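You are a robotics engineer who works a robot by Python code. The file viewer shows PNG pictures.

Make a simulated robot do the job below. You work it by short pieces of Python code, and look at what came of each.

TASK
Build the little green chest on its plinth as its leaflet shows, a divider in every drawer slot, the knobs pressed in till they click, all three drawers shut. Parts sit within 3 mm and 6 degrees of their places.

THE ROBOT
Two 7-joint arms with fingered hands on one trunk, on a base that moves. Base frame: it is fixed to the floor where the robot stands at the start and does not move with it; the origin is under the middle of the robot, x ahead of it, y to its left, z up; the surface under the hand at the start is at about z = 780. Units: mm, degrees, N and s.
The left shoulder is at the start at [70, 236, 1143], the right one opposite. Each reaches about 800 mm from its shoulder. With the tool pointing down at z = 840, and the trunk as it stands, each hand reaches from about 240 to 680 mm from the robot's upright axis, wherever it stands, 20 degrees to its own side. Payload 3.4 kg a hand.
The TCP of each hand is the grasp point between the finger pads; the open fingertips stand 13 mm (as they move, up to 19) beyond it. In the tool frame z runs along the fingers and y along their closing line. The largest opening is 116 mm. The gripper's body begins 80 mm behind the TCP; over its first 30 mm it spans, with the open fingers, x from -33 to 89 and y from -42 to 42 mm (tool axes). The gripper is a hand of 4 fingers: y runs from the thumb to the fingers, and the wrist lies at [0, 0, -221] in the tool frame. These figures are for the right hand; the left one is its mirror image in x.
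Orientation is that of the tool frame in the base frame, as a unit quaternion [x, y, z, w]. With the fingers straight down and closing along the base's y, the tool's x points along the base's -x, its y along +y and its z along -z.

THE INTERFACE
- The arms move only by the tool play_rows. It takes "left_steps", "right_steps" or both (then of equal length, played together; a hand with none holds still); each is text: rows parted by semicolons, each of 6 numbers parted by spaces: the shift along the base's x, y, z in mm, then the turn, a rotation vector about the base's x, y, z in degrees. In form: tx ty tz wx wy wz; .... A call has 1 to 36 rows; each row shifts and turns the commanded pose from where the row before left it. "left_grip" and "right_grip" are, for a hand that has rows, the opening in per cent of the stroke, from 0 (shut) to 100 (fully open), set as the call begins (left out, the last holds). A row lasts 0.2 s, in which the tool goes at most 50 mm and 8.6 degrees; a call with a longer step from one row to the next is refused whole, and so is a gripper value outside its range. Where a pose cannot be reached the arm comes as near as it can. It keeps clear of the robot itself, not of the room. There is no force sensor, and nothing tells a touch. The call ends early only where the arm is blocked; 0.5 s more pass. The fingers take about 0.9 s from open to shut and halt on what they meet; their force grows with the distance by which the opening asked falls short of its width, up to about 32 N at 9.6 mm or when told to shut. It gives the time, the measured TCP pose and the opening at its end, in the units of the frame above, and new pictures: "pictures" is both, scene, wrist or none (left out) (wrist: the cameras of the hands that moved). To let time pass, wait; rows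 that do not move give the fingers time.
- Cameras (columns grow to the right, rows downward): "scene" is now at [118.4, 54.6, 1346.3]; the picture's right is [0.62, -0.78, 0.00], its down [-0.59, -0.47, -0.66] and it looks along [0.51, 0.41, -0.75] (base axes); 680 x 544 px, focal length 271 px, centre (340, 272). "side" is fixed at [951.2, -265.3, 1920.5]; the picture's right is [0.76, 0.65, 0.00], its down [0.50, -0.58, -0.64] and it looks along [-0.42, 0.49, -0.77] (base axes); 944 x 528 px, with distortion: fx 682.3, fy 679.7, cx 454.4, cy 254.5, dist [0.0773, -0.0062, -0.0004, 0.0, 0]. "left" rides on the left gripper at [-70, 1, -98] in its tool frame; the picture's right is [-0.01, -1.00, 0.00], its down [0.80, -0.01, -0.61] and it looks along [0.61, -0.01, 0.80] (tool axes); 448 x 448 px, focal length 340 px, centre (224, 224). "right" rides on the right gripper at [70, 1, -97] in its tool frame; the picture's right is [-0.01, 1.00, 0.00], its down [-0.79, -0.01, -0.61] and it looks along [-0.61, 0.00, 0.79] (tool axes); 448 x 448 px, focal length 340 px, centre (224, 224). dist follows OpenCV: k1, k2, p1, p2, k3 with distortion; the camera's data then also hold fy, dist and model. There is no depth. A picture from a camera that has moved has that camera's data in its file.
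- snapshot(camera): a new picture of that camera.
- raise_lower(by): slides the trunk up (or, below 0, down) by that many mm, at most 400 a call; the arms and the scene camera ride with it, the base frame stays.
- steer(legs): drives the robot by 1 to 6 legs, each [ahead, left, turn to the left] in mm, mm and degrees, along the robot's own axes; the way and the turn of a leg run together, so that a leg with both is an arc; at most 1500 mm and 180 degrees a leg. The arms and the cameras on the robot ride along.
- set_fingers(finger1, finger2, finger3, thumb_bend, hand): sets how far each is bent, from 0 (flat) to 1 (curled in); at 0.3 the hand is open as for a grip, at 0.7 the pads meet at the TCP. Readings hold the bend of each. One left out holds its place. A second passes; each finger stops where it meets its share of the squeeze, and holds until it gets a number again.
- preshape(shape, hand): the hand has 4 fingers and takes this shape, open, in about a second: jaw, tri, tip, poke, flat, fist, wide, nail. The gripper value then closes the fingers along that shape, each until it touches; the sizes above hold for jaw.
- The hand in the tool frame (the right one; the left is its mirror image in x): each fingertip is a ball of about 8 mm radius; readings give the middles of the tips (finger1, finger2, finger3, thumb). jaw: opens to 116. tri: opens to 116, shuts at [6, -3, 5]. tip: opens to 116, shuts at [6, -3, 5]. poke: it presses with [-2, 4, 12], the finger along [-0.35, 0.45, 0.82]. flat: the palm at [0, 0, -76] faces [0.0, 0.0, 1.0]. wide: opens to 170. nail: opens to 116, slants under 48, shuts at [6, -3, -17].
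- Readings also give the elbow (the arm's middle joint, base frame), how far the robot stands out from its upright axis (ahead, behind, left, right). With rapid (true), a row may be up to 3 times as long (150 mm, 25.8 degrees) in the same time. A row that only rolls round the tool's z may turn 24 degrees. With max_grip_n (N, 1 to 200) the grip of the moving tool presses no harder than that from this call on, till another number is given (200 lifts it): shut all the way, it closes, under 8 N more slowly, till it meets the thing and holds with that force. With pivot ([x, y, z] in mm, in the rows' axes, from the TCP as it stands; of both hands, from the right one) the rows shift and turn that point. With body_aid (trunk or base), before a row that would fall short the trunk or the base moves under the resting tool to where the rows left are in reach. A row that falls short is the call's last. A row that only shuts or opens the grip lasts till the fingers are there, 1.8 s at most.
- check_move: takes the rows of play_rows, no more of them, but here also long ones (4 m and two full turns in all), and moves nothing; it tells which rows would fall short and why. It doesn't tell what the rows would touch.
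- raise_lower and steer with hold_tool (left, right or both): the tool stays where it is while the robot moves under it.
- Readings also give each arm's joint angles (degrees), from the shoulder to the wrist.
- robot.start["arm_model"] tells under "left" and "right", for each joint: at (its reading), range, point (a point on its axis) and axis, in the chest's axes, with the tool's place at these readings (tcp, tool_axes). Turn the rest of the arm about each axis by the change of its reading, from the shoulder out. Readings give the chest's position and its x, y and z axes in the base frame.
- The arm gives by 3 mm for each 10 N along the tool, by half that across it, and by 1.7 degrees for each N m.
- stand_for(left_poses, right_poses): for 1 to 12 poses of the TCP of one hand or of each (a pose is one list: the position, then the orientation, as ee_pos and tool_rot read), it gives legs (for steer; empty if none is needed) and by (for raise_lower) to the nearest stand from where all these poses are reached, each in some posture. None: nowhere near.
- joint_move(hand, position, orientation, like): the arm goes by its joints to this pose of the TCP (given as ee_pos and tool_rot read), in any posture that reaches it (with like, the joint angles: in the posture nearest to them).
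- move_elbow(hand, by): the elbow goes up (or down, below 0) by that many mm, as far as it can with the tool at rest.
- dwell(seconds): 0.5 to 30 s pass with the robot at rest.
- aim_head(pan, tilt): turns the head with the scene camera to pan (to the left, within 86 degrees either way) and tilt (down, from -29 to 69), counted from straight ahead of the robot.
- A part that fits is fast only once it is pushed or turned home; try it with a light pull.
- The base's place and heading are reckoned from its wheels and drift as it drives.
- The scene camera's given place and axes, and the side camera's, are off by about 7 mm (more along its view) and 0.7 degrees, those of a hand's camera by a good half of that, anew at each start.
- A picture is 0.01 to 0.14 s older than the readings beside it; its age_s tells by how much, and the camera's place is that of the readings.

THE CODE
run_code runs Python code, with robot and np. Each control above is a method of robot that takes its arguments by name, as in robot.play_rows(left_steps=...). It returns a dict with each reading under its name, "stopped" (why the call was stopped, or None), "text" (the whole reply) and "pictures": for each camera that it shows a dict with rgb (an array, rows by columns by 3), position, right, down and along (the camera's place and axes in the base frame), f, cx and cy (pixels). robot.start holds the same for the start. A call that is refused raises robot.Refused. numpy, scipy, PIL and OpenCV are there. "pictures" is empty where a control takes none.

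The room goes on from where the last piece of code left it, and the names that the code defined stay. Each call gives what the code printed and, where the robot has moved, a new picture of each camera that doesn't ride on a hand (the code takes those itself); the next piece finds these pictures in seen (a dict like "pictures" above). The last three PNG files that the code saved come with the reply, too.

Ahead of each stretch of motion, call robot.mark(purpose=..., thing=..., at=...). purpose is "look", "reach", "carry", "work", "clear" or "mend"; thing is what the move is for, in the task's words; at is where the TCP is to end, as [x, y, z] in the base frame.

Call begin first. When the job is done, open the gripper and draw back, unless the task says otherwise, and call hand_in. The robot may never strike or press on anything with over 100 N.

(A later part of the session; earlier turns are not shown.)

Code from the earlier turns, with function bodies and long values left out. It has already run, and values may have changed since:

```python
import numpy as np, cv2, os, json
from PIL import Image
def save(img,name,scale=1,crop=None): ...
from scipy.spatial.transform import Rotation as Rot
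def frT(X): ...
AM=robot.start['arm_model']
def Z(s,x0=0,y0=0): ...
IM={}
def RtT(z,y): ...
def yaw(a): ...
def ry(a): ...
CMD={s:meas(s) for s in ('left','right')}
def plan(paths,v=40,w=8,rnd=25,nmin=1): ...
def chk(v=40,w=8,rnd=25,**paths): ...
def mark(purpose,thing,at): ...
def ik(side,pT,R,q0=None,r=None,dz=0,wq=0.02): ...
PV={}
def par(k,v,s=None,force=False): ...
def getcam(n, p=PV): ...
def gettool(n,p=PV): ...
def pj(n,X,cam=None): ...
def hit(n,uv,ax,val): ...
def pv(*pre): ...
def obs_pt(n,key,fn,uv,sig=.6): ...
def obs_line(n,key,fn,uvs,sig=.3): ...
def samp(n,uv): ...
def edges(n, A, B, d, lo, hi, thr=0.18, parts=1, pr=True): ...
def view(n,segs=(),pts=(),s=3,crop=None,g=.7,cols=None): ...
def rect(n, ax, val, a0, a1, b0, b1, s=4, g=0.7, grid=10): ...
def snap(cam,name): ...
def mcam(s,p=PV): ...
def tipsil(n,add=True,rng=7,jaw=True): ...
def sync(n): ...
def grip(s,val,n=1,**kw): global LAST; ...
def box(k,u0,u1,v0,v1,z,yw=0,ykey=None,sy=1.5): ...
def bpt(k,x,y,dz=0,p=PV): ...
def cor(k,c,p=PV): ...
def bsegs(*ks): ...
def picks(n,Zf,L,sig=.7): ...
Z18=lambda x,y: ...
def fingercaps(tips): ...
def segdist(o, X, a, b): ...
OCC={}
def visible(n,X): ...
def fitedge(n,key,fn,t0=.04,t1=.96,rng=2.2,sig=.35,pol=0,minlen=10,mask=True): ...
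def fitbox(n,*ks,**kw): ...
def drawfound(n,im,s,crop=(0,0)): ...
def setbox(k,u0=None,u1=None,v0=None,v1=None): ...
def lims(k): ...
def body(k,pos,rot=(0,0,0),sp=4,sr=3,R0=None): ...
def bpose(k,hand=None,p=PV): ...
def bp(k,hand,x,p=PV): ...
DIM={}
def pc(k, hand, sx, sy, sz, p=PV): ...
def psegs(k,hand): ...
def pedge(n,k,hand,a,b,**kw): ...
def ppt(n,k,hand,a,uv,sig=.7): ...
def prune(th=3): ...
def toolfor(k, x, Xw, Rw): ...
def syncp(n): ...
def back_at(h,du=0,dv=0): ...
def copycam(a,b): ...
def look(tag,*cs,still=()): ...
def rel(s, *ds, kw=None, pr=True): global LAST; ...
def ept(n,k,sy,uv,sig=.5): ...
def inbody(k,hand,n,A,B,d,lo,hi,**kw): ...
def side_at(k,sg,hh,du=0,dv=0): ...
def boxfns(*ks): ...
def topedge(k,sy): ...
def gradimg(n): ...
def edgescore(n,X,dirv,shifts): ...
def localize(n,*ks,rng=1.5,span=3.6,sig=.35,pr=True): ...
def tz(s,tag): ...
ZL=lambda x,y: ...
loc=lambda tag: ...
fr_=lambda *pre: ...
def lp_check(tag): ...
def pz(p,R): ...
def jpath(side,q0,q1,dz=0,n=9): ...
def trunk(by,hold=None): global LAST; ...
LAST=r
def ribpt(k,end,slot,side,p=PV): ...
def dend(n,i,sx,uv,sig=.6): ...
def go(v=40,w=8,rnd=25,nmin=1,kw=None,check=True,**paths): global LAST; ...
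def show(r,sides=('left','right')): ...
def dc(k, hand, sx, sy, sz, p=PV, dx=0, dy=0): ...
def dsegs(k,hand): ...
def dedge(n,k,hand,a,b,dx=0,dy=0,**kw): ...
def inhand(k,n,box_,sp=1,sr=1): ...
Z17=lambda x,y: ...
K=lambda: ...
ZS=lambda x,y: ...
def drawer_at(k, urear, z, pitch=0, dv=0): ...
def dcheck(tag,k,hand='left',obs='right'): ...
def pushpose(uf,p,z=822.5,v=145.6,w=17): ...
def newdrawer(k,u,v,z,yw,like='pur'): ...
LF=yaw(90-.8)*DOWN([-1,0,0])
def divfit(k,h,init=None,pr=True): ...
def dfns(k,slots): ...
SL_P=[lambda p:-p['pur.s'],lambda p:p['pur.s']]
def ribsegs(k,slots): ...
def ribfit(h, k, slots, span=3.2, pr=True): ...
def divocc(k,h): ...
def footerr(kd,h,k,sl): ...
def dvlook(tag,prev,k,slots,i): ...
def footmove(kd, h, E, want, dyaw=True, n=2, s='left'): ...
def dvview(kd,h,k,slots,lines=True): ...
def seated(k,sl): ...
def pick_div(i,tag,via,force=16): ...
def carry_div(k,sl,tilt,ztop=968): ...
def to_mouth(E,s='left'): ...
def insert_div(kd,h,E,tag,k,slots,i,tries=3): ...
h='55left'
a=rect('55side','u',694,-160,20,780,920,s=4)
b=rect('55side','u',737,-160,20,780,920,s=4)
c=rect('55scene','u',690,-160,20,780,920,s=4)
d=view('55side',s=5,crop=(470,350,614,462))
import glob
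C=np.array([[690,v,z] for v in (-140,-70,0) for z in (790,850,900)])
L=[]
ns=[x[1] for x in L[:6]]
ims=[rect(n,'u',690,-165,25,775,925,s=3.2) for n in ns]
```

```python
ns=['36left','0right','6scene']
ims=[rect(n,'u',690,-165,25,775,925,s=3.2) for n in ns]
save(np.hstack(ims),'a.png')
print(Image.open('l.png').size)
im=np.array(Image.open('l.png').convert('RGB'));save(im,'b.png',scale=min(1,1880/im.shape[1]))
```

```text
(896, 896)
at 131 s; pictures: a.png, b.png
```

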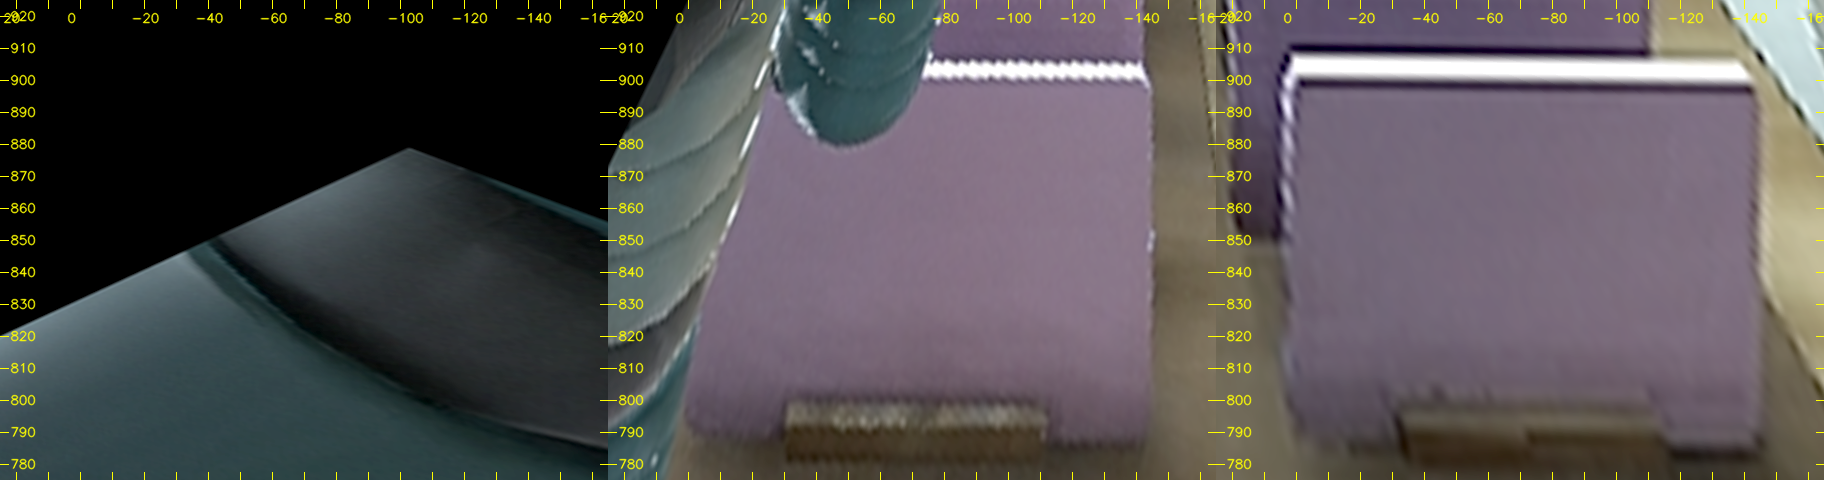

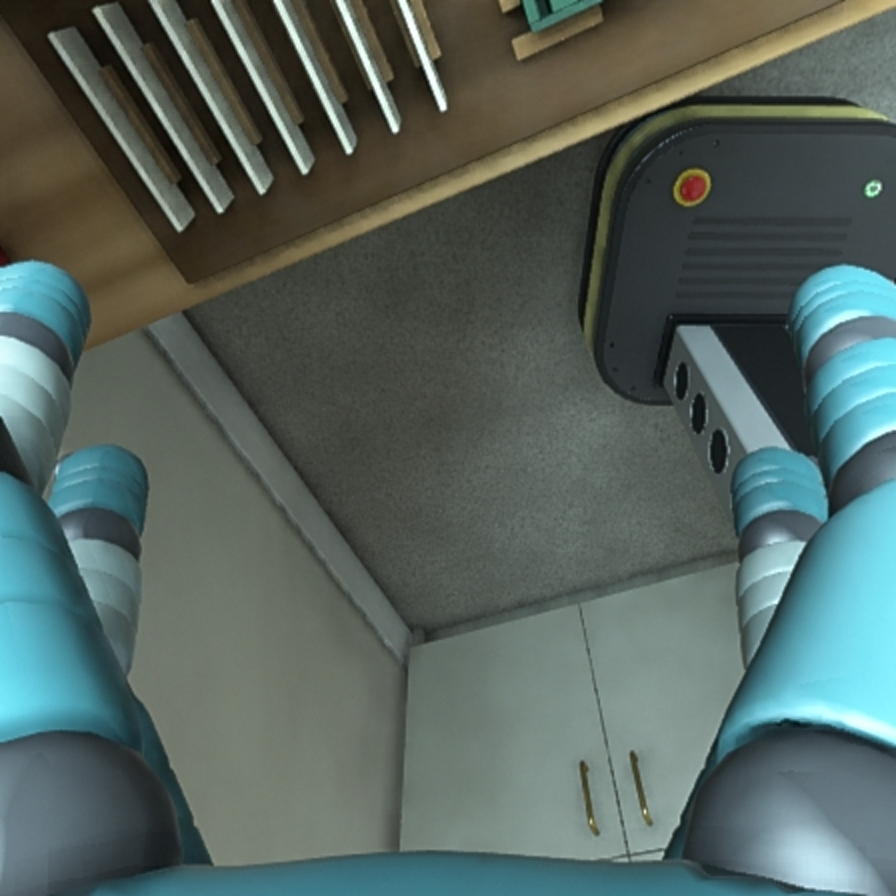

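```python
print(np.array(AM['right']['range']))
def SHG(a): return RtT([0,np.sin(np.radians(a)),-np.cos(np.radians(a))],[1,0,0])
def SHP(a): return RtT([np.cos(np.radians(a)),np.sin(np.radians(a)),0],[0,0,1])
for dz in (0,-100):
  for a in (35,45,55):
    for off in (-15,15):
        q=np.array([40,20,-70,90,-60,40,0.])
        print('dz',dz,'a',a,'off',off)
        for nm,p,R in (('grasp',[692,-71.5+off,880],SHG(a)),('lift',[660,-71.5+off,990],SHG(a)),('pre',[405,145+off,845],SHP(a)),('in',[485,145+off,840],SHP(a))):
            q,e,el=ik('right',np.array(p,float),R,q,dz=dz);print('   ',nm,np.round(q).astype(int),round(e,1),np.round(el))
```

```text
[[ -66.  170.]
 [ -23.  147.]
 [-147.  147.]
 [   2.  144.]
 [-164.  164.]
 [-115.  115.]
 [-172.  172.]]
dz 0 a 35 off -15
    grasp [  15   55  -28   86  -90   70 -169] 4.8 [ 403. -283. 1136.]
    lift [   7   72  -18  106  -77   71 -160] 0.0 [ 379. -328. 1204.]
    pre [ -31   32  -49   83 -161  -55 -169] 97.6 [ 218. -216. 1074.]
    in [ -23   33  -46   85 -161  -47 -169] 78.8 [ 248. -215. 1063.]
dz 0 a 35 off 15
    grasp [  35   63  -60   87  -75   57 -169] 0.0 [ 434. -295. 1180.]
    lift [  39   79  -56  108  -71   60 -157] 0.0 [ 402. -330. 1242.]
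    pre [ -27   29  -52   81 -161  -54 -169] 103.5 [ 226. -201. 1063.]
    in [ -20   30  -49   83 -161  -45 -169] 84.6 [ 257. -200. 1053.]
dz 0 a 45 off -15
    grasp [   9   50  -17   85  -90   74 -169] 24.4 [ 388. -271. 1115.]
    lift [  -2   58   -1  100  -78   81 -167] 0.0 [ 361. -304. 1147.]
    pre [ -24   40  -56   86 -161  -52 -169] 85.6 [ 253. -240. 1079.]
    in [ -17   39  -54   86 -161  -46 -169] 64.3 [ 280. -233. 1069.]
dz 0 a 45 off 15
    grasp [  10   48  -20   85  -90   72 -169] 16.4 [ 394. -264. 1109.]
    lift [   1   59   -6  104  -79   77 -162] 0.0 [ 369. -302. 1147.]
    pre [ -20   37  -59   85 -161  -49 -169] 90.5 [ 260. -226. 1067.]
    in [ -14   36  -57   84 -161  -43 -169] 69.3 [ 287. -219. 1058.]
dz 0 a 55 off -15
    grasp [   5   43   -7   83  -90   78 -169] 43.0 [ 378. -254. 1094.]
    lift [   1   35   15   95  -90  100 -169] 5.4 [ 359. -235. 1073.]
    pre [ -15   45  -66   88 -161  -50 -169] 73.1 [ 290. -254. 1084.]
    in [  -8   43  -63   86 -161  -46 -169] 49.7 [ 313. -245. 1075.]
dz 0 a 55 off 15
    grasp [   6   42  -11   84  -90   76 -169] 35.5 [ 382. -248. 1089.]
    lift [  -2   46    4   98  -80   86 -169] 0.0 [ 357. -270. 1102.]
    pre [ -12   42  -68   87 -161  -47 -169] 76.9 [ 296. -241. 1072.]
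    in [  -5   40  -65   85 -161  -43 -169] 53.8 [ 319. -231. 1065.]
dz -100 a 35 off -15
    grasp [  40   74  -55   97  -70   65 -164] 0.0 [ 415. -322. 1128.]
    lift [  46   86  -48  111  -62   72 -155] 0.0 [ 383. -341. 1179.]
    pre [ -48   48  -36  118 -161  -35 -169] 106.7 [ 206. -282. 1043.]
    in [ -38   45  -33  117 -161  -27 -169] 83.4 [ 225. -270. 1017.]
dz -100 a 35 off 15
    grasp [  42   72  -56   99  -73   64 -159] 0.0 [ 424. -316. 1121.]
    lift [  48   83  -49  113  -66   72 -149] 0.0 [ 396. -336. 1168.]
    pre [ -41   46  -41  117 -161  -31 -169] 113.3 [ 216. -272. 1024.]
    in [ -32   43  -38  116 -161  -24 -169] 90.1 [ 237. -259. 1000.]
dz -100 a 45 off -15
    grasp [  10   57  -12   91  -78   81 -169] 0.1 [ 392. -295. 1047.]
    lift [   2   66    6  107  -70   86 -156] 0.0 [ 372. -321. 1082.]
    pre [ -39   55  -41  119 -161  -33 -169] 91.8 [ 244. -299. 1046.]
    in [ -31   51  -39  117 -161  -27 -169] 66.4 [ 259. -286. 1022.]
dz -100 a 45 off 15
    grasp [  27   69  -41   95  -65   65 -169] 0.0 [ 411. -314. 1098.]
    lift [  30   85  -35  110  -55   67 -160] 0.0 [ 384. -340. 1167.]
    pre [ -32   53  -48  119 -161  -29 -169] 97.3 [ 254. -288. 1027.]
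    in [ -25   49  -44  116 -161  -24 -169] 72.2 [ 269. -274. 1005.]
dz -100 a 55 off -15
    grasp [   7   38    8   88  -90   96 -169] 12.0 [ 386. -239.  984.]
    lift [   6   42   18  103  -80  103 -156] 0.0 [ 379. -259.  999.]
    pre [ -28   61  -51  119 -161  -33 -169] 76.7 [ 283. -310. 1050.]
    in [ -21   57  -48  116 -161  -29 -169] 49.7 [ 294. -297. 1029.]
dz -100 a 55 off 15
    grasp [   8   37    5   90  -90   93 -169] 4.5 [ 387. -233.  980.]
    lift [   6   42   14  106  -81  100 -153] 0.0 [ 381. -256.  996.]
    pre [ -21   58  -57  119 -161  -28 -169] 80.8 [ 291. -298. 1031.]
    in [ -16   53  -53  115 -161  -25 -169] 54.4 [ 303. -284. 1012.]
at 131 s; pictures: none, as the robot has not moved
```

```python
def iks(side,p,R,dz=0,n=24,seed=0,pr=True,nm=''):
    rg=np.array(AM[side]['range']);rs=np.random.RandomState(seed);S=[]
    for i in range(n):
        q0=rg[:,0]+(rg[:,1]-rg[:,0])*(.15+.7*rs.rand(7));q0[:4]=[rs.uniform(-20,80),rs.uniform(10,80),rs.uniform(-100,20),rs.uniform(60,130)]
        q,e,el=ik(side,np.array(p,float),R,q0,dz=dz,wq=.005)
        if e<.5: S.append((np.min(np.minimum(q-rg[:,0],rg[:,1]-q)),q,el))
    out=[]
    for key in (1,-1):
        T=[s for s in S if np.sign(s[1][5])==key]
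        if T:
            b=max(T,key=lambda s:s[0]);out.append(b)
            if pr: print('   ',nm,np.round(b[1]).astype(int),'margin',round(b[0]),'elbow',np.round(b[2]),len(T))
    if not out and pr: print('   ',nm,'none')
    return out
c=np.cos(np.radians(45))
for nm,p,R in (('graspA',[692,-71.5,880],SHG(45)),('graspB',[692,-71.5,880],RtT([0,-1,-1],[-1,0,0])),('graspC',[692,-71.5,880],RtT([0,1,-1],[-1,0,0])),('graspD',[692,-71.5,880],RtT([0,-1,-1],[1,0,0])),
    ('preA',[405,145,845],SHP(45)),('inA',[485,145,840],SHP(45)),('preC',[405,145,845],RtT([1,1,0],[0,0,-1])),('inC',[485,145,840],RtT([1,1,0],[0,0,-1]))):
    iks('right',p,R,nm=nm)
```

```text
graspA [ 56  65 -92  78 -42  51 167] margin 5 elbow [ 453. -297. 1213.] 5
    graspA [ 19  57 -37  78 108 -66  -2] margin 49 elbow [ 412. -284. 1144.] 12
    graspB [  80   20 -126   77 -107   93   73] margin 21 elbow [ 575. -118. 1232.] 10
    graspB [  79   21 -124   77   71  -94 -108] margin 21 elbow [ 574. -121. 1227.] 8
    graspC [ 49  65 -82  78 -47  53 -11] margin 62 elbow [ 446. -298. 1202.] 15
    graspC [  64  -16  103   78  -48 -107  116] margin 7 elbow [ 543.    3. 1168.] 4
    graspD [  81   20 -127   77 -106   92 -107] margin 20 elbow [ 576. -116. 1234.] 3
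    graspD [  77   22 -121   77   68  -96   72] margin 19 elbow [ 571. -126. 1220.] 20
    preA [-11  37 -84  88  55  63 -44] margin 52 elbow [ 285. -223. 1061.] 16
    preA [   0   37  -99   88 -114  -70  132] margin 40 elbow [ 323. -218. 1057.] 5
    inA [ -3  38 -82  87  59  57 -39] margin 57 elbow [ 322. -223. 1060.] 17
    inA [  18   36 -111   87 -101  -71  135] margin 36 elbow [ 391. -208. 1065.] 4
    preC [   4   37 -105   88   69   72  131] margin 41 elbow [ 335. -214. 1056.] 7
    preC [  -1   37  -98   88 -116  -69  -48] margin 46 elbow [ 318. -219. 1057.] 17
    inC [  13   38 -103   87   74   67  136] margin 36 elbow [ 372. -215. 1063.] 8
    inC [   7   38  -96   87 -112  -63  -42] margin 51 elbow [ 354. -219. 1062.] 16
at 131 s; pictures: none, as the robot has not moved
```

```python
for a in (35,40,45):
    print(a)
    for nm,p,R in (('grasp',[692,-127,882],SHG(a)),('grasp2',[735,-127,882],SHG(a)),('lift',[670,-127,1000],SHG(a)),('pre',[395,95,848],SHP(a)),('in',[487,95,840],SHP(a)),('push0',[440,160,852],SHP(a)),('push1',[487,160,852],SHP(a))):
        iks('right',p,R,nm=nm,n=16)
```

```text
35
    grasp [  77   68 -116   80  -43   49  169] margin 3 elbow [ 457. -305. 1251.] 1
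    grasp [ 33  67 -57  80 112 -61  -1] margin 52 elbow [ 422. -308. 1194.] 9
    grasp2 [  92   52 -144   67  -13   50  154] margin 3 elbow [ 514. -260. 1274.] 2
    grasp2 [ 46  60 -67  67 115 -65  -4] margin 49 elbow [ 458. -283. 1188.] 8
    lift [   2   56    4  100  -89   91 -163] margin 9 elbow [ 371. -298. 1141.] 8
    lift [ 48  84 -64 100 119 -65   9] margin 44 elbow [ 389. -338. 1265.] 7
    pre [-18  39 -81  87  57  73 -45] margin 42 elbow [ 262. -233. 1072.] 10
    pre [  -9   39  -94   87 -115  -78  131] margin 37 elbow [ 291. -231. 1066.] 4
    in [ -9  41 -77  88  62  64 -41] margin 51 elbow [ 299. -235. 1068.] 11
    in [  13   40 -108   88  -99  -78  134] margin 37 elbow [ 371. -223. 1068.] 3
    push0 [-14  31 -78  88  60  63 -50] margin 52 elbow [ 270. -199. 1050.] 10
    push0 [  -3   32  -93   88 -108  -71  126] margin 44 elbow [ 311. -197. 1045.] 4
    push1 [-10  32 -75  89  63  59 -48] margin 55 elbow [ 290. -200. 1048.] 10
    push1 [   1   33  -90   88 -106  -67  128] margin 44 elbow [ 330. -200. 1047.] 4
40
    grasp [  69   68 -108   76  -37   53  163] margin 9 elbow [ 454. -305. 1239.] 2
    grasp [ 20  61 -37  76 108 -69  -4] margin 46 elbow [ 409. -297. 1161.] 8
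    grasp2 [ 46  59 -68  62 -58  66 169] margin 3 elbow [ 461. -280. 1185.] 2
    grasp2 [ 43  58 -64  62 120 -67 -10] margin 44 elbow [ 459. -279. 1180.] 8
    lift [-43 135 -11  97  15  50 137] margin 12 elbow [ 482. -256. 1410.] 8
    lift [  7  77 -19  97 116 -72   8] margin 43 elbow [ 378. -334. 1225.] 7
    pre [-15  42 -83  89  55  70 -43] margin 45 elbow [ 275. -243. 1077.] 11
    pre [  -6   42  -95   89 -117  -75  134] margin 38 elbow [ 302. -240. 1072.] 3
    in [ -6  43 -80  89  59  62 -37] margin 53 elbow [ 312. -243. 1074.] 11
    in [  16   42 -111   89 -102  -76  137] margin 35 elbow [ 381. -230. 1076.] 2
    push0 [-12  34 -80  89  59  60 -47] margin 54 elbow [ 283. -210. 1054.] 11
    push0 [   0   35  -95   89 -110  -68  129] margin 43 elbow [ 322. -207. 1051.] 2
    push1 [ -1  36 -85  90  67  60 -47] margin 54 elbow [ 324. -211. 1053.] 11
    push1 [   4   36  -92   90 -108  -63  131] margin 41 elbow [ 341. -210. 1054.] 3
45
    grasp [  69   67 -111   71  -28   56  154] margin 18 elbow [ 459. -300. 1234.] 4
    grasp [ 14  54 -24  71 105 -76  -8] margin 39 elbow [ 403. -282. 1135.] 6
    grasp2 [  64   58 -101   56  -31   63  156] margin 16 elbow [ 484. -274. 1212.] 3
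    grasp2 [ 42  56 -61  56 124 -71 -16] margin 40 elbow [ 461. -272. 1171.] 7
    lift [-46 131  -9  94  16  54 135] margin 16 elbow [ 480. -268. 1394.] 2
    lift [  1  70  -9  94 115 -77   5] margin 38 elbow [ 371. -327. 1197.] 8
    pre [-12  45 -86  90  53  68 -41] margin 47 elbow [ 288. -251. 1081.] 11
    pre [  -4   44  -97   90 -120  -72  136] margin 36 elbow [ 313. -248. 1077.] 3
    in [ -3  45 -83  89  57  60 -33] margin 55 elbow [ 325. -250. 1080.] 11
    in [  20   43 -114   89 -104  -74  140] margin 32 elbow [ 393. -235. 1083.] 3
    push0 [ -5  37 -87  90  61  60 -46] margin 54 elbow [ 309. -220. 1058.] 12
    push0 [  16   34 -115   90 -100  -75  128] margin 32 elbow [ 380. -200. 1057.] 2
    push1 [  0  38 -86  90  63  56 -43] margin 54 elbow [ 332. -220. 1059.] 11
    push1 [   7   38  -94   90 -110  -61  135] margin 37 elbow [ 353. -218. 1061.] 2
at 131 s; pictures: none, as the robot has not moved
```

```python
def chkl(**paths):
    out={}
    n=max(len(p) for p in paths.values())
    for s,P in paths.items():
        P=[CMD[s]]+list(P)+[P[-1]]*(n-len(P));rows=[]
        for (p0,R0),(p1,R1) in zip(P[:-1],P[1:]):
            rows.append(' '.join('%.3f'%x for x in np.r_[frT(np.asarray(p1,float)-p0),frT(np.degrees((R1*R0.inv()).as_rotvec()))]))
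        out[s+'_steps']='; '.join(rows)
    r=robot.check_move(**out);print(r['text']);return r
from scipy.spatial.transform import Slerp
def sl(R0,R1,t): return Slerp([0,1],Rot.concatenate([R0,R1]))([t])[0]
A_=lambda *x:np.array(x,float)
for a in (40,45):
    G=A_(692,-127,882);Rg=SHG(a);Rp=SHP(a);zt=Rg.apply([0,0,1])
    P=[(A_(600,-110,985),sl(CMD['right'][1],Rg,.55)),(G-zt*50+[0,0,25],Rg),(G,Rg),(G+[0,0,30],Rg),(A_(600,-127,960),sl(Rg,Rp,.3)),(A_(450,-60,930),sl(Rg,Rp,.8)),(A_(390,30,880),Rp),(A_(390,95,848),Rp),(A_(487,95,840),Rp),(A_(440,95,840),Rp),(A_(440,160,852),Rp),(A_(487,160,852),Rp)]
    r=chkl(right=P)
print({k:v for k,v in r.items() if k!='text'})
```

```text
every row is in reach
right fingertips at the last pose, as now bent (base frame): [[369.0, 354.0, 917.0], [403.0, 337.0, 917.0], [402.0, 337.0, 785.0], [369.0, 353.0, 785.0]]
every row is in reach
right fingertips at the last pose, as now bent (base frame): [[368.0, 353.0, 917.0], [403.0, 339.0, 917.0], [403.0, 338.0, 785.0], [368.0, 352.0, 785.0]]
{'stopped': None, 'every row is in reach': '', 'right fingertips at the last pose, as now bent (base frame)': [[368.0, 353.0, 917.0], [403.0, 339.0, 917.0], [403.0, 338.0, 785.0], [368.0, 352.0, 785.0]], 'pictures': {}}
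at 131 s; pictures: scene, side
```

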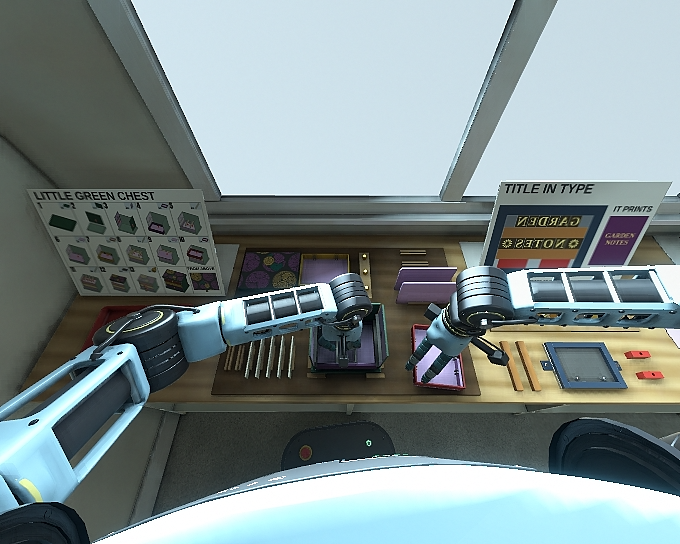

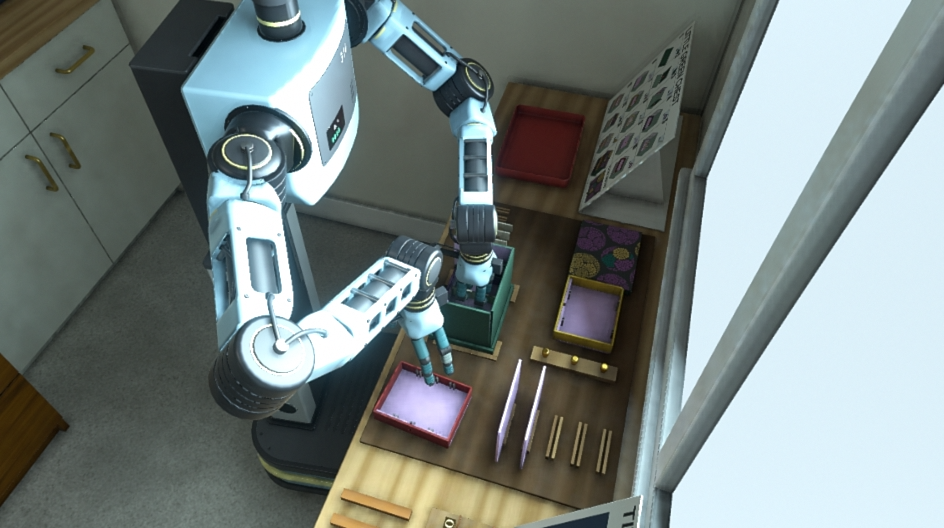

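```python
SA=42;Rg=yaw(-.6)*SHG(SA);Rp=yaw(-.7)*SHP(SA);ztg=Rg.apply([0,0,1])
G=A_(691.5,-125.5,883)
pL,RL=CMD['left'];LOBS=A_(535,146,985)
mark('clear','divider',pL+[0,-1.5,14])
go(left=[(pL+[0,-1.5,14],RL)],v=9)
mark('reach','shelf',G-ztg*42)
go(left=[(pL+[-4,-10,70],sl(RL,LF,.5)),(A_(555,147,950),LF),(LOBS,LF)],right=[(A_(600,-125,965),sl(CMD['right'][1],Rg,.55)),(G-ztg*70+[0,0,8],Rg),(G-ztg*42,Rg)],v=40,kw=dict(right_grip=13))
look('56','left','right')
PV['s1.z']=PV['s2.z']=901.;PV['s1.b']=PV['s2.b']=72.;PV['s1.v']=PV['s2.v']=-71.5
save(np.hstack([view('56left',bsegs('flo','P2'),s=2),view('56right',bsegs('s1','s2','hold','yel'),s=2)]),'a.png')
```

```text
left [569.8 161.7 852.5] err [ 0.4 -2.1 -0.4] rot [-0.  -0.1 -0.2] w 9.4 q [  50    7  -88   87 -131   90  164] 
left [535.9 143.6 986.1] err [ 0.9 -2.4  1.1] rot [ 0.1 -0.2  0.2] w 9.4 q [  53    8  -76  108 -124  108  173] 
right [ 693.4 -151.7  912.9] err [ 2.2  1.9 -1.3] rot [-0.   0.1  0.1] w 14.8 q [  72   73 -108   75  -35   59  160]
at 138 s; pictures: scene, side, a.png
```

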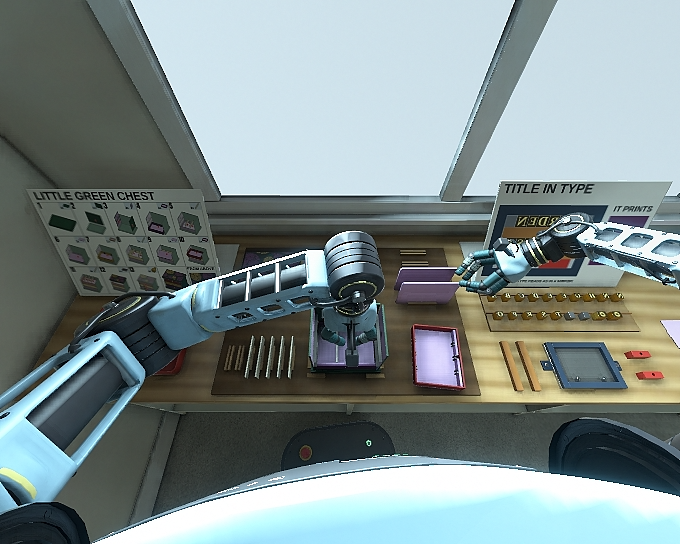

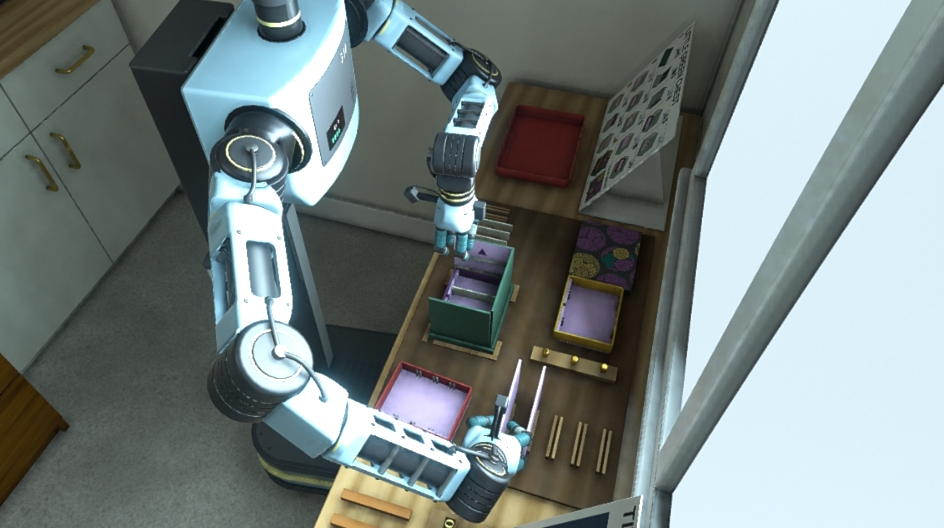

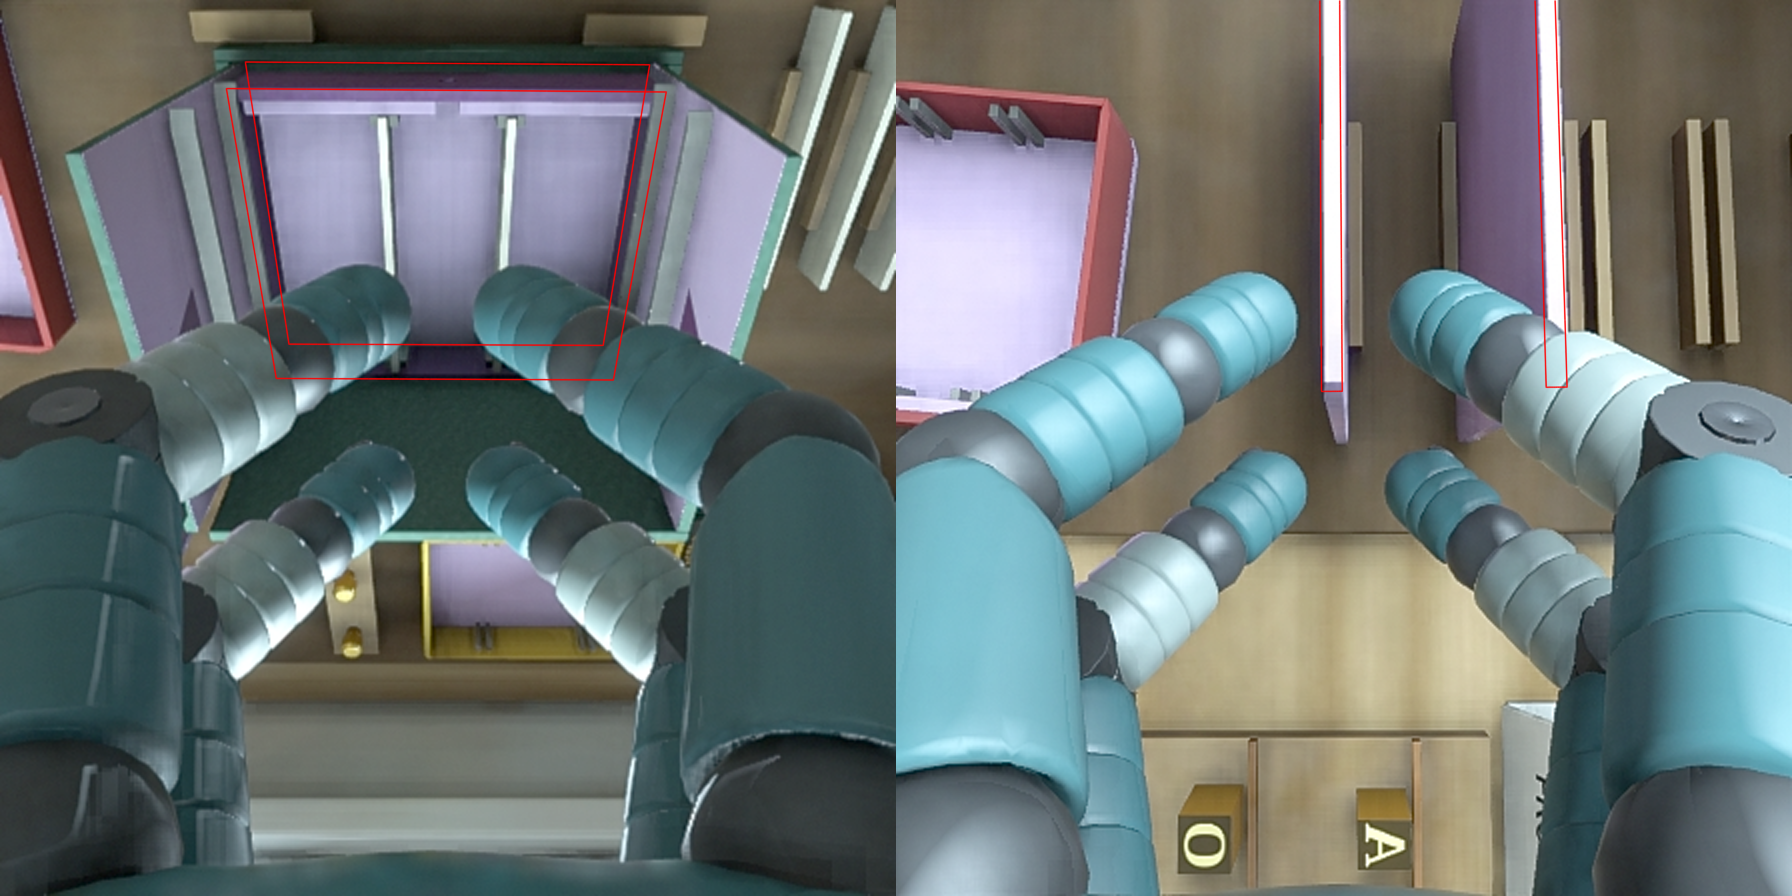

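```python
look('56','scene','side');h='56right';OCC[h]=[]
print(getcam(h)[0],gettool(h)[0])
save(np.hstack([view(h,s=9,crop=(195,165,245,245),g=1.0),view(h,s=9,crop=(270,165,350,245),g=.8),view(h,s=4,crop=(195,0,360,180),g=1.2)]),'a.png')
for k in ('s1','s2'):
    edges(h,[PV[k+'.u'],-125,901],[PV[k+'.u']+.7,-55,901],[1,0,0],-6,6,parts=2)
edges(h,[691.3,-140,901],[692.3,-140,901],[0,-1,0],-10,18,thr=.05)
print(sorted(k for k in PV if k.endswith('.u')))
```

```text
[ 694.68 -164.25 1030.94] [ 693.31 -152.3   912.7 ]
56right [ 692.2 -107.5  901. ] -2.76(+7.7) -1.96(+24.5) 2.39(-20.1) 3.01(+6.1) 5.60(-13.5)
56right [692.5 -72.5 901. ] -1.87(+22.6) 2.59(-20.2)
56right [ 735.4 -107.5  901. ] -1.96(+20.2) 1.98(-28.7) 2.53(+15.4) 5.21(-21.1)
56right [735.7 -72.5 901. ] -1.89(+19.1) 2.13(-23.2)
56right [ 691.8 -140.   901. ] 1.71(-17.1) 2.29(+0.9) 4.05(-1.0) 4.75(-1.2) 6.01(-1.3) 6.68(+1.5) 9.11(+1.0) 10.56(-1.2) 11.41(-2.5) 12.18(-2.8) 12.94(-5.0) 13.66(-4.0) 14.24(+1.5) 15.63(+0.9)
['P2.u', 'd1.u', 'd2.u', 'd3.u', 'd4.u', 'd5.u', 'd6.u', 'd7.u', 'flo.u', 'hold.u', 'jig.u', 'lid.u', 'mat.u', 'out.u', 'pur.u', 'red.u', 'rim.u', 's1.u', 's2.u', 'w1.u', 'w2.u', 'yel.u']
at 138 s; pictures: a.png
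```

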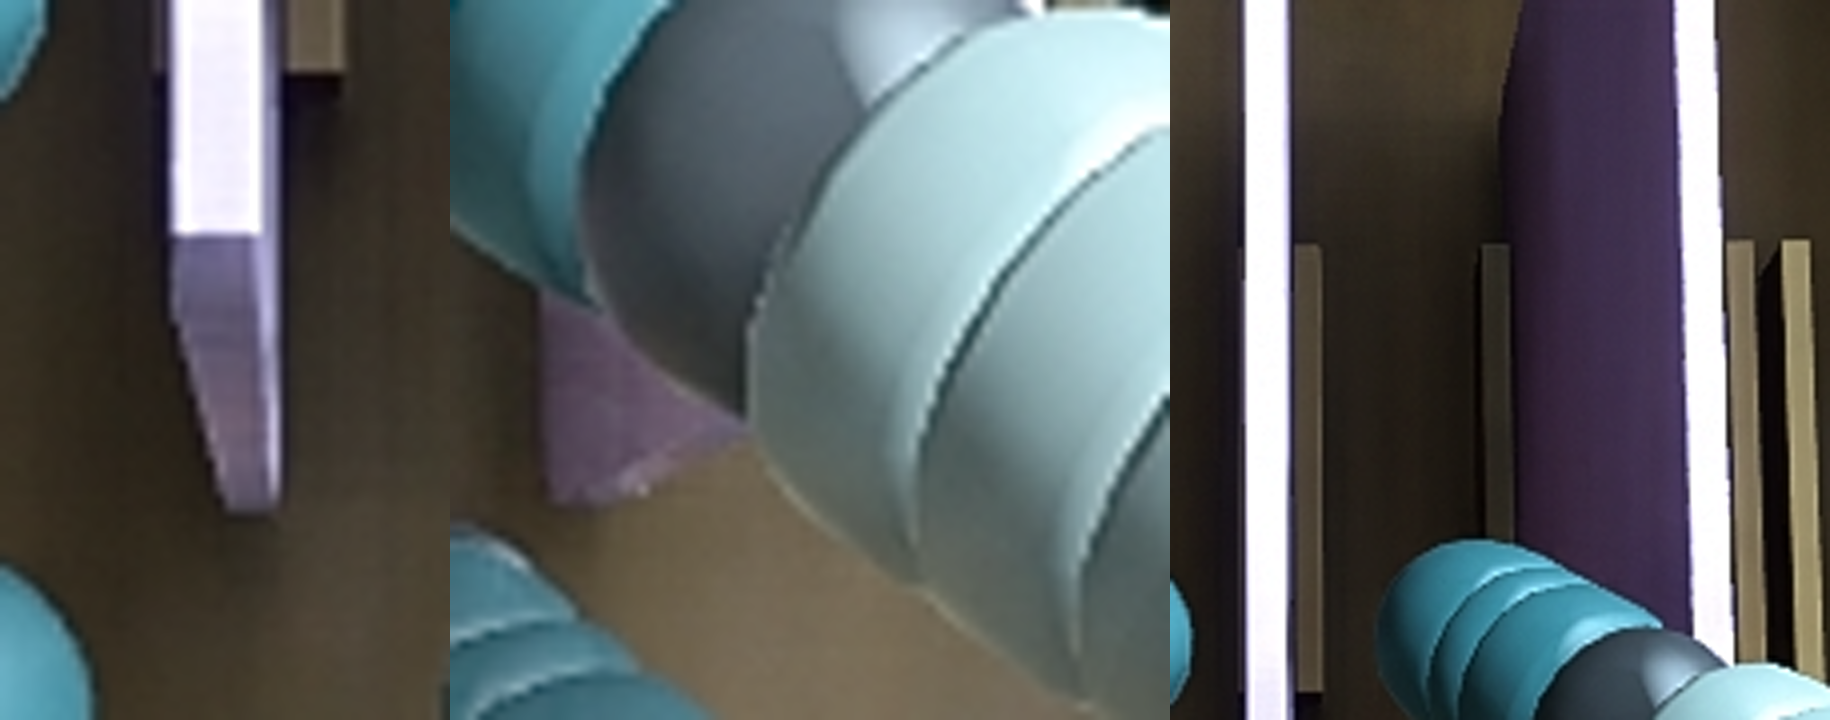

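```python
z_=Z(9,195,165)
print(hit(h,z_(215,233),'z',901),hit(h,z_(172,318),'z',893),hit(h,z_(172,318),'z',896),hit(h,z_(250,510),'z',790),hit(h,z_(225,500),'z',794))
ims=[rect(n,'u',690,-165,25,775,925,s=4.5) for n in ['56scene']]
save(np.hstack(ims+[view('56scene',s=7.5,crop=(385,240,495,330))]),'a.png')
for n in ('56scene','0right'):
    edges(n,[690,-60,901],[690,-120,901],[0,0,1],-8,10)
    edges(n,[690,0,810],[690,0,880],[0,1,0],-8,8)
    edges(n,[690,-144,810],[690,-144,880],[0,1,0],-8,8)
edges('54right',[690.7,0,810],[690.7,0,880],[0,1,0],-8,8,parts=2)
print(LAST['right_fingertips'])
```

```text
[ 691.67 -141.66  901.  ] [ 689.47 -144.13  893.  ] [ 689.58 -144.57  896.  ] [ 691.5 -144.5  790. ] [ 689.63 -144.01  794.  ]
56scene [690. -90. 901.] -7.59(-1.2) -2.27(+2.8) 9.03(-4.9)
56scene [690.   0. 845.] 0.98(+0.3) 5.11(-1.4) 7.37(+0.8)
56scene [ 690. -144.  845.] -3.41(+0.2) 0.20(-1.2) 3.22(+0.5)
0right [690. -90. 901.] -2.43(-1.2) -0.38(+5.0) 4.54(-6.1) 6.56(+1.2)
0right [690.   0. 845.] -7.48(-0.2) -5.62(-0.3) -4.48(+0.1) -3.36(-0.4) -1.59(-0.5) -0.35(+0.3) 0.93(-0.5) 2.27(+0.2) 3.45(-0.1) 4.76(-0.1) 6.09(+0.2) 7.54(-0.3)
0right [ 690. -144.  845.] -2.84(-0.4) -1.14(+2.4) 0.75(-0.5)
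54right [690.7   0.  827.5] 0.74(-0.8)
54right [690.7   0.  862.5] 0.64(-4.5)
[[20.0, 15.2, 3.3], [-18.6, 16.3, 4.7], [-19.1, -16.0, 4.5], [19.4, -15.5, 4.8]]
at 138 s; pictures: a.png
```

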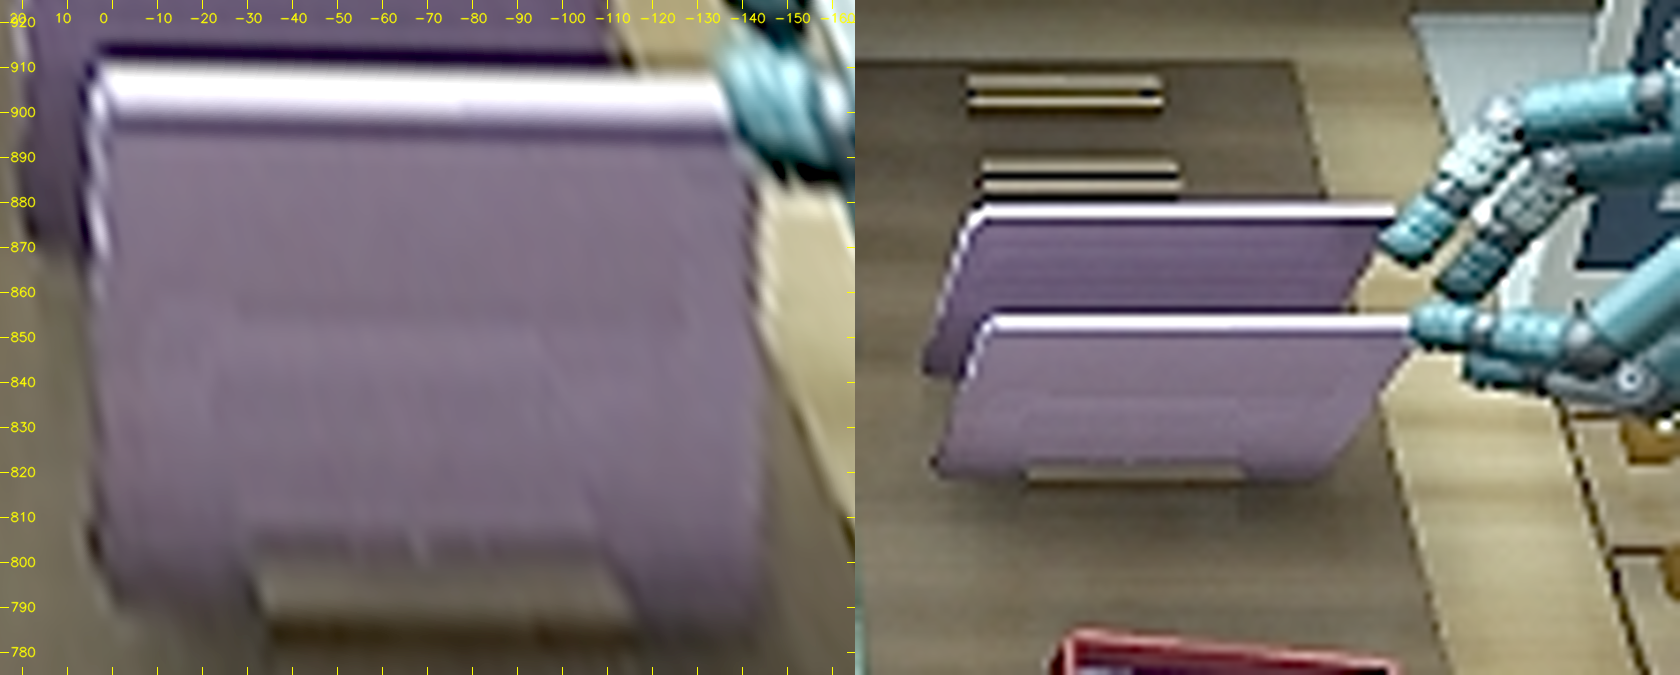

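```python
sync(h);G=A_(691.7,-125.3,884.6);p0=CMD['right'][0]
mark('reach','shelf',G)
go(right=[(np.array([G[0],*(p0+(G-p0)*.3)[1:]]),Rg),(G,Rg)],v=14,rnd=6)
grip('right',0,max_grip_n=200)
look('57','right','scene');h='57right';print(gettool(h)[0])
save(np.hstack([view(h,bsegs('s1','s2'),s=2),view('57scene',s=7,crop=(385,220,495,348))]),'a.png')
```

```text
right [ 691.4 -125.4  885.4] err [-0.3 -0.1  0.8] rot [0.2 0.2 0.3] w 14.8 q [  69   69 -109   76  -34   54  160] 
right [ 691.5 -125.1  885. ] err [-0.2  0.2  0.4] rot [0.1 0.2 0.2] w 0.5 q [  69   69 -109   76  -34   53  160] 
[[19.3, 6.6, 4.0], [-18.8, 6.6, 4.4], [-19.2, -6.1, 4.7], [19.3, -6.2, 3.7]]
[ 691.31 -126.19  885.35]
at 140 s; pictures: scene, side, a.png
```

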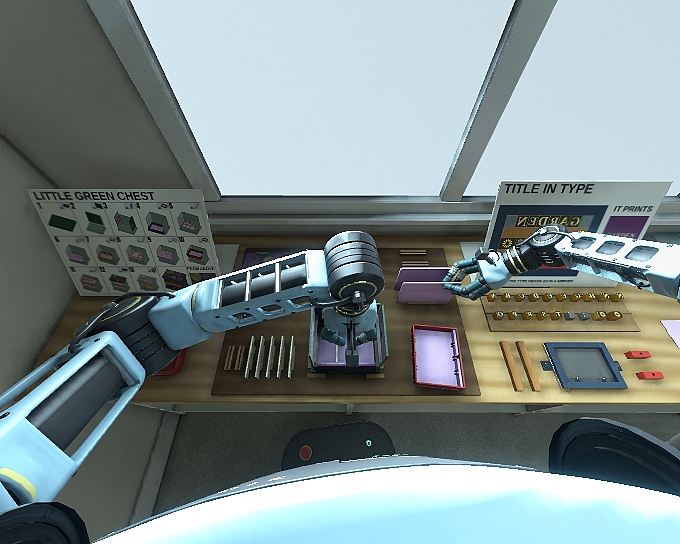

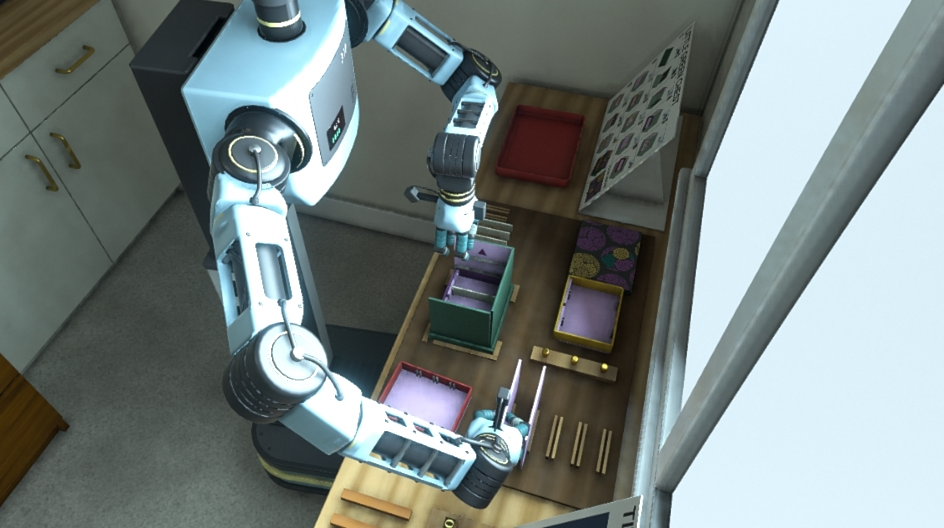

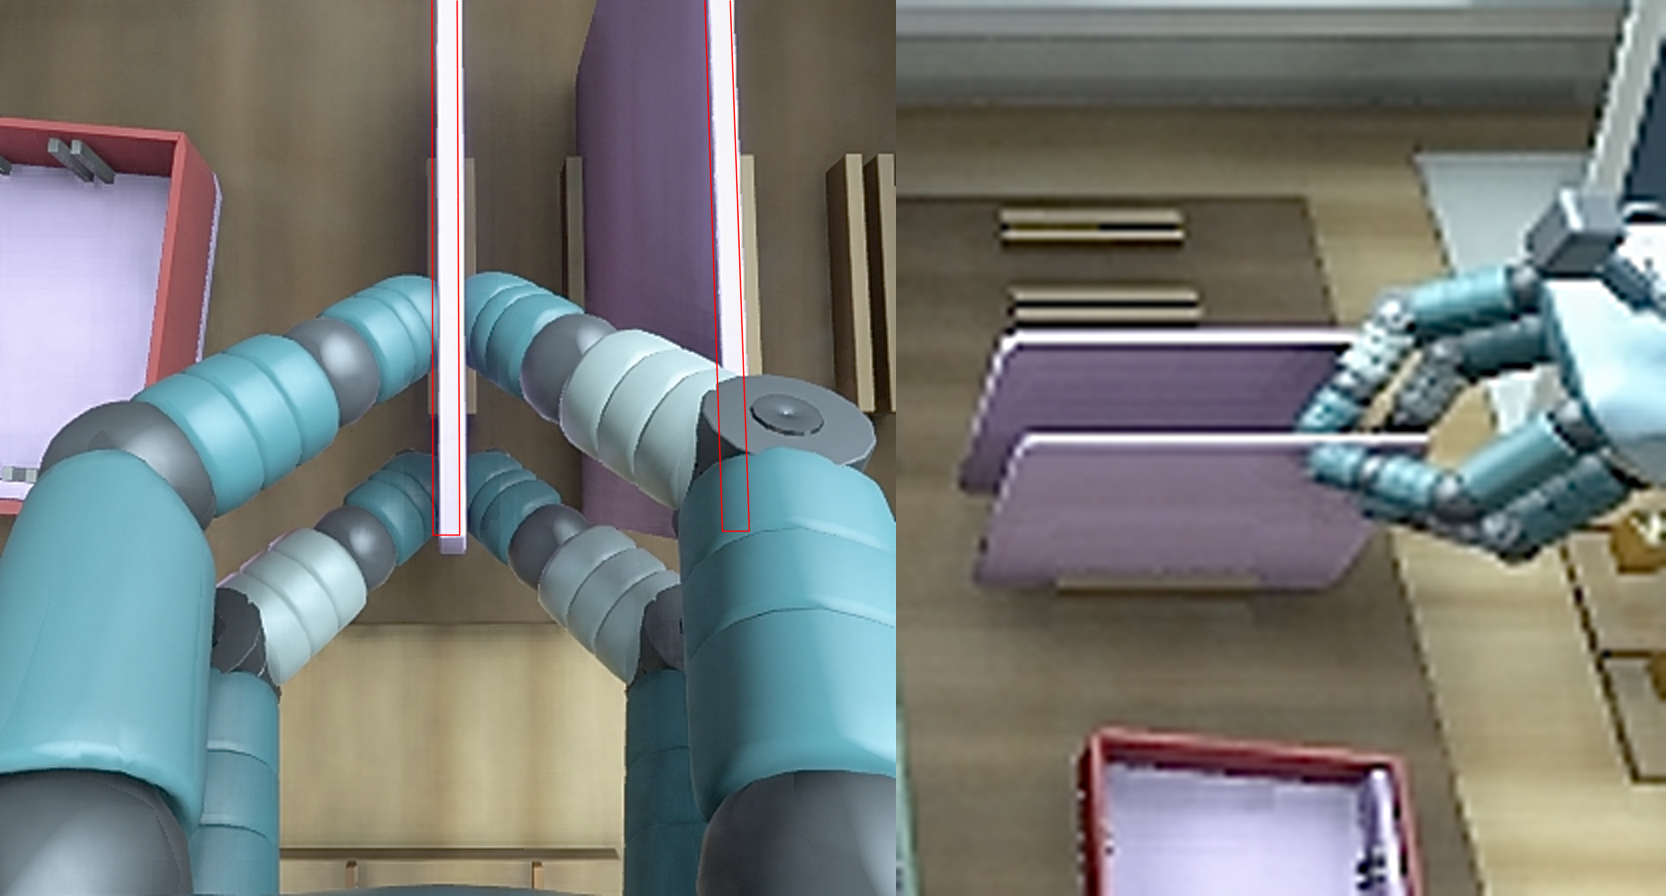

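```python
for k_,x_ in (('W',145),('T',4),('H',113)): par('SH.'+k_,x_,.5)
def shelf_inhand(k,h,org):
    p,R=gettool(h);Rw=(yaw(-.6)*RtT([0,0,-1],[1,0,0])).as_matrix();DIM[k]='SH';body(k,R.T@(np.asarray(org)-p),R0=R.T@Rw,sp=1,sr=2)
shelf_inhand('S1','57right',[692.5,-72.6,900.8])
def boxdist(X,b):
    lo,hi=np.array(b[0::2]),np.array(b[1::2]);return np.linalg.norm(np.maximum(np.maximum(lo-X,X-hi),0),axis=-1)
def handpts(s,w=4):
    sx=1 if s=='right' else -1;P=[]
    for x in(-19,19):
        for sy in(-1,1):
            for t in np.linspace(0,1,5): P.append([x,sy*((8+w/2)*(1-t)+(36.3+.3*w)*t),4.3*(1-t)-37*t,8+2*t])
            for t in np.linspace(0,1,4)[1:]: P.append([x,sy*((36.3+.3*w)*(1-t)+25*t),-37*(1-t)-80*t,11])
    for x in(-18,18):
        for y in(-27,27):
            for z in(-95,-120): P.append([x,y,z,15])
    P+=[[sx*72,0,-100,18],[sx*50,0,-125,12],[-sx*38,0,-112,16],[-sx*38,0,-135,16]]+[[0,0,z,42] for z in(-150,-185)]+[[0,0,-221,52]]
    return np.array(P,float)
BOX={'cab':(503,633,60,230,780,926),'red':(462,618,-142,-14,780,818),'s2':(732,738,-145,1,780,901),'mat':(440,900,-600,800,700,787.5),'yel':(736,848,129,275,780,818),'lid':(736,867,281,452,780,804),'knobs':(715,857,68,102,780,816),'sill':(905,1000,-600,900,700,895),'divs':(492,594,276,390,780,812)}
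def clear(side,path,pts=None,boxes=None,w=4,v=40,wr=8,rnd=25,hand=True):
    _,n,S=plan({side:path},v,wr,rnd);p,R=S[side];H=handpts(side,w);out={}
    ts=np.linspace(0,len(p)-1,4*len(p));pp=np.stack([np.interp(ts,np.arange(len(p)),p[:,i]) for i in range(3)],1);RR=Slerp(np.arange(len(p)),R)(ts).as_matrix()
    for nm,b in (boxes or BOX).items():
        d=[]
        if pts is not None: d.append(boxdist(pp[:,None]+np.einsum('nij,mj->nmi',RR,pts),b).min(1))
        if hand: d.append((boxdist(pp[:,None]+np.einsum('nij,mj->nmi',RR,H[:,:3]),b)-H[:,3]).min(1))
        out[nm]=[(round(float(x.min())),round(float(ts[x.argmin()]),1)) for x in d]
    print(n,'rows',{k:v for k,v in out.items() if min(x[0] for x in v)<45})
def platepts(k): return np.array([bp(k,None,[x*72.5,0,z*113]) for x in np.linspace(-1,1,9) for z in np.linspace(0,1,7)])
def shelf_at(k,urear,z,pitch=0,dv=0):
    X=bpt('flo',urear-PV['flo.u'],0.3+dv);X[2]=z
    return toolfor(k,[0,-2,113],X,yaw(PV['flo.y'])*ry(pitch)*RtT([1,0,0],[0,0,1]))
sync('57right');p0,R0=CMD['right'];T,RTp=shelf_at('S1',494,847,0);print(T,np.degrees((RTp*Rp.inv()).as_rotvec()))
path=[(p0+[0,0,22],R0),(A_(650,-127,945),sl(R0,RTp,.12)),(A_(470,-125,925),sl(R0,RTp,.75)),(A_(385,-70,885),RTp),(T+[-5,-45,10],RTp),(T,RTp)]
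clear('right',path,platepts('S1'));chk(right=path)
```

```text
[395.79  93.63 848.37] [-0.23  0.14  0.19]
18 rows {'cab': [(8, 18.0), (83, 18.0)], 'red': [(41, 5.8), (62, 14.9)], 's2': [(39, 0.0), (7, 0.0)], 'mat': [(0, 0.0), (49, 18.0)]}
18 rows: every row is in reach
right fingertips at the last pose, as now bent (base frame): [[309.0, 254.0, 855.0], [344.0, 238.0, 855.0], [344.0, 238.0, 842.0], [309.0, 254.0, 842.0]]
at 140 s; pictures: scene, side
```

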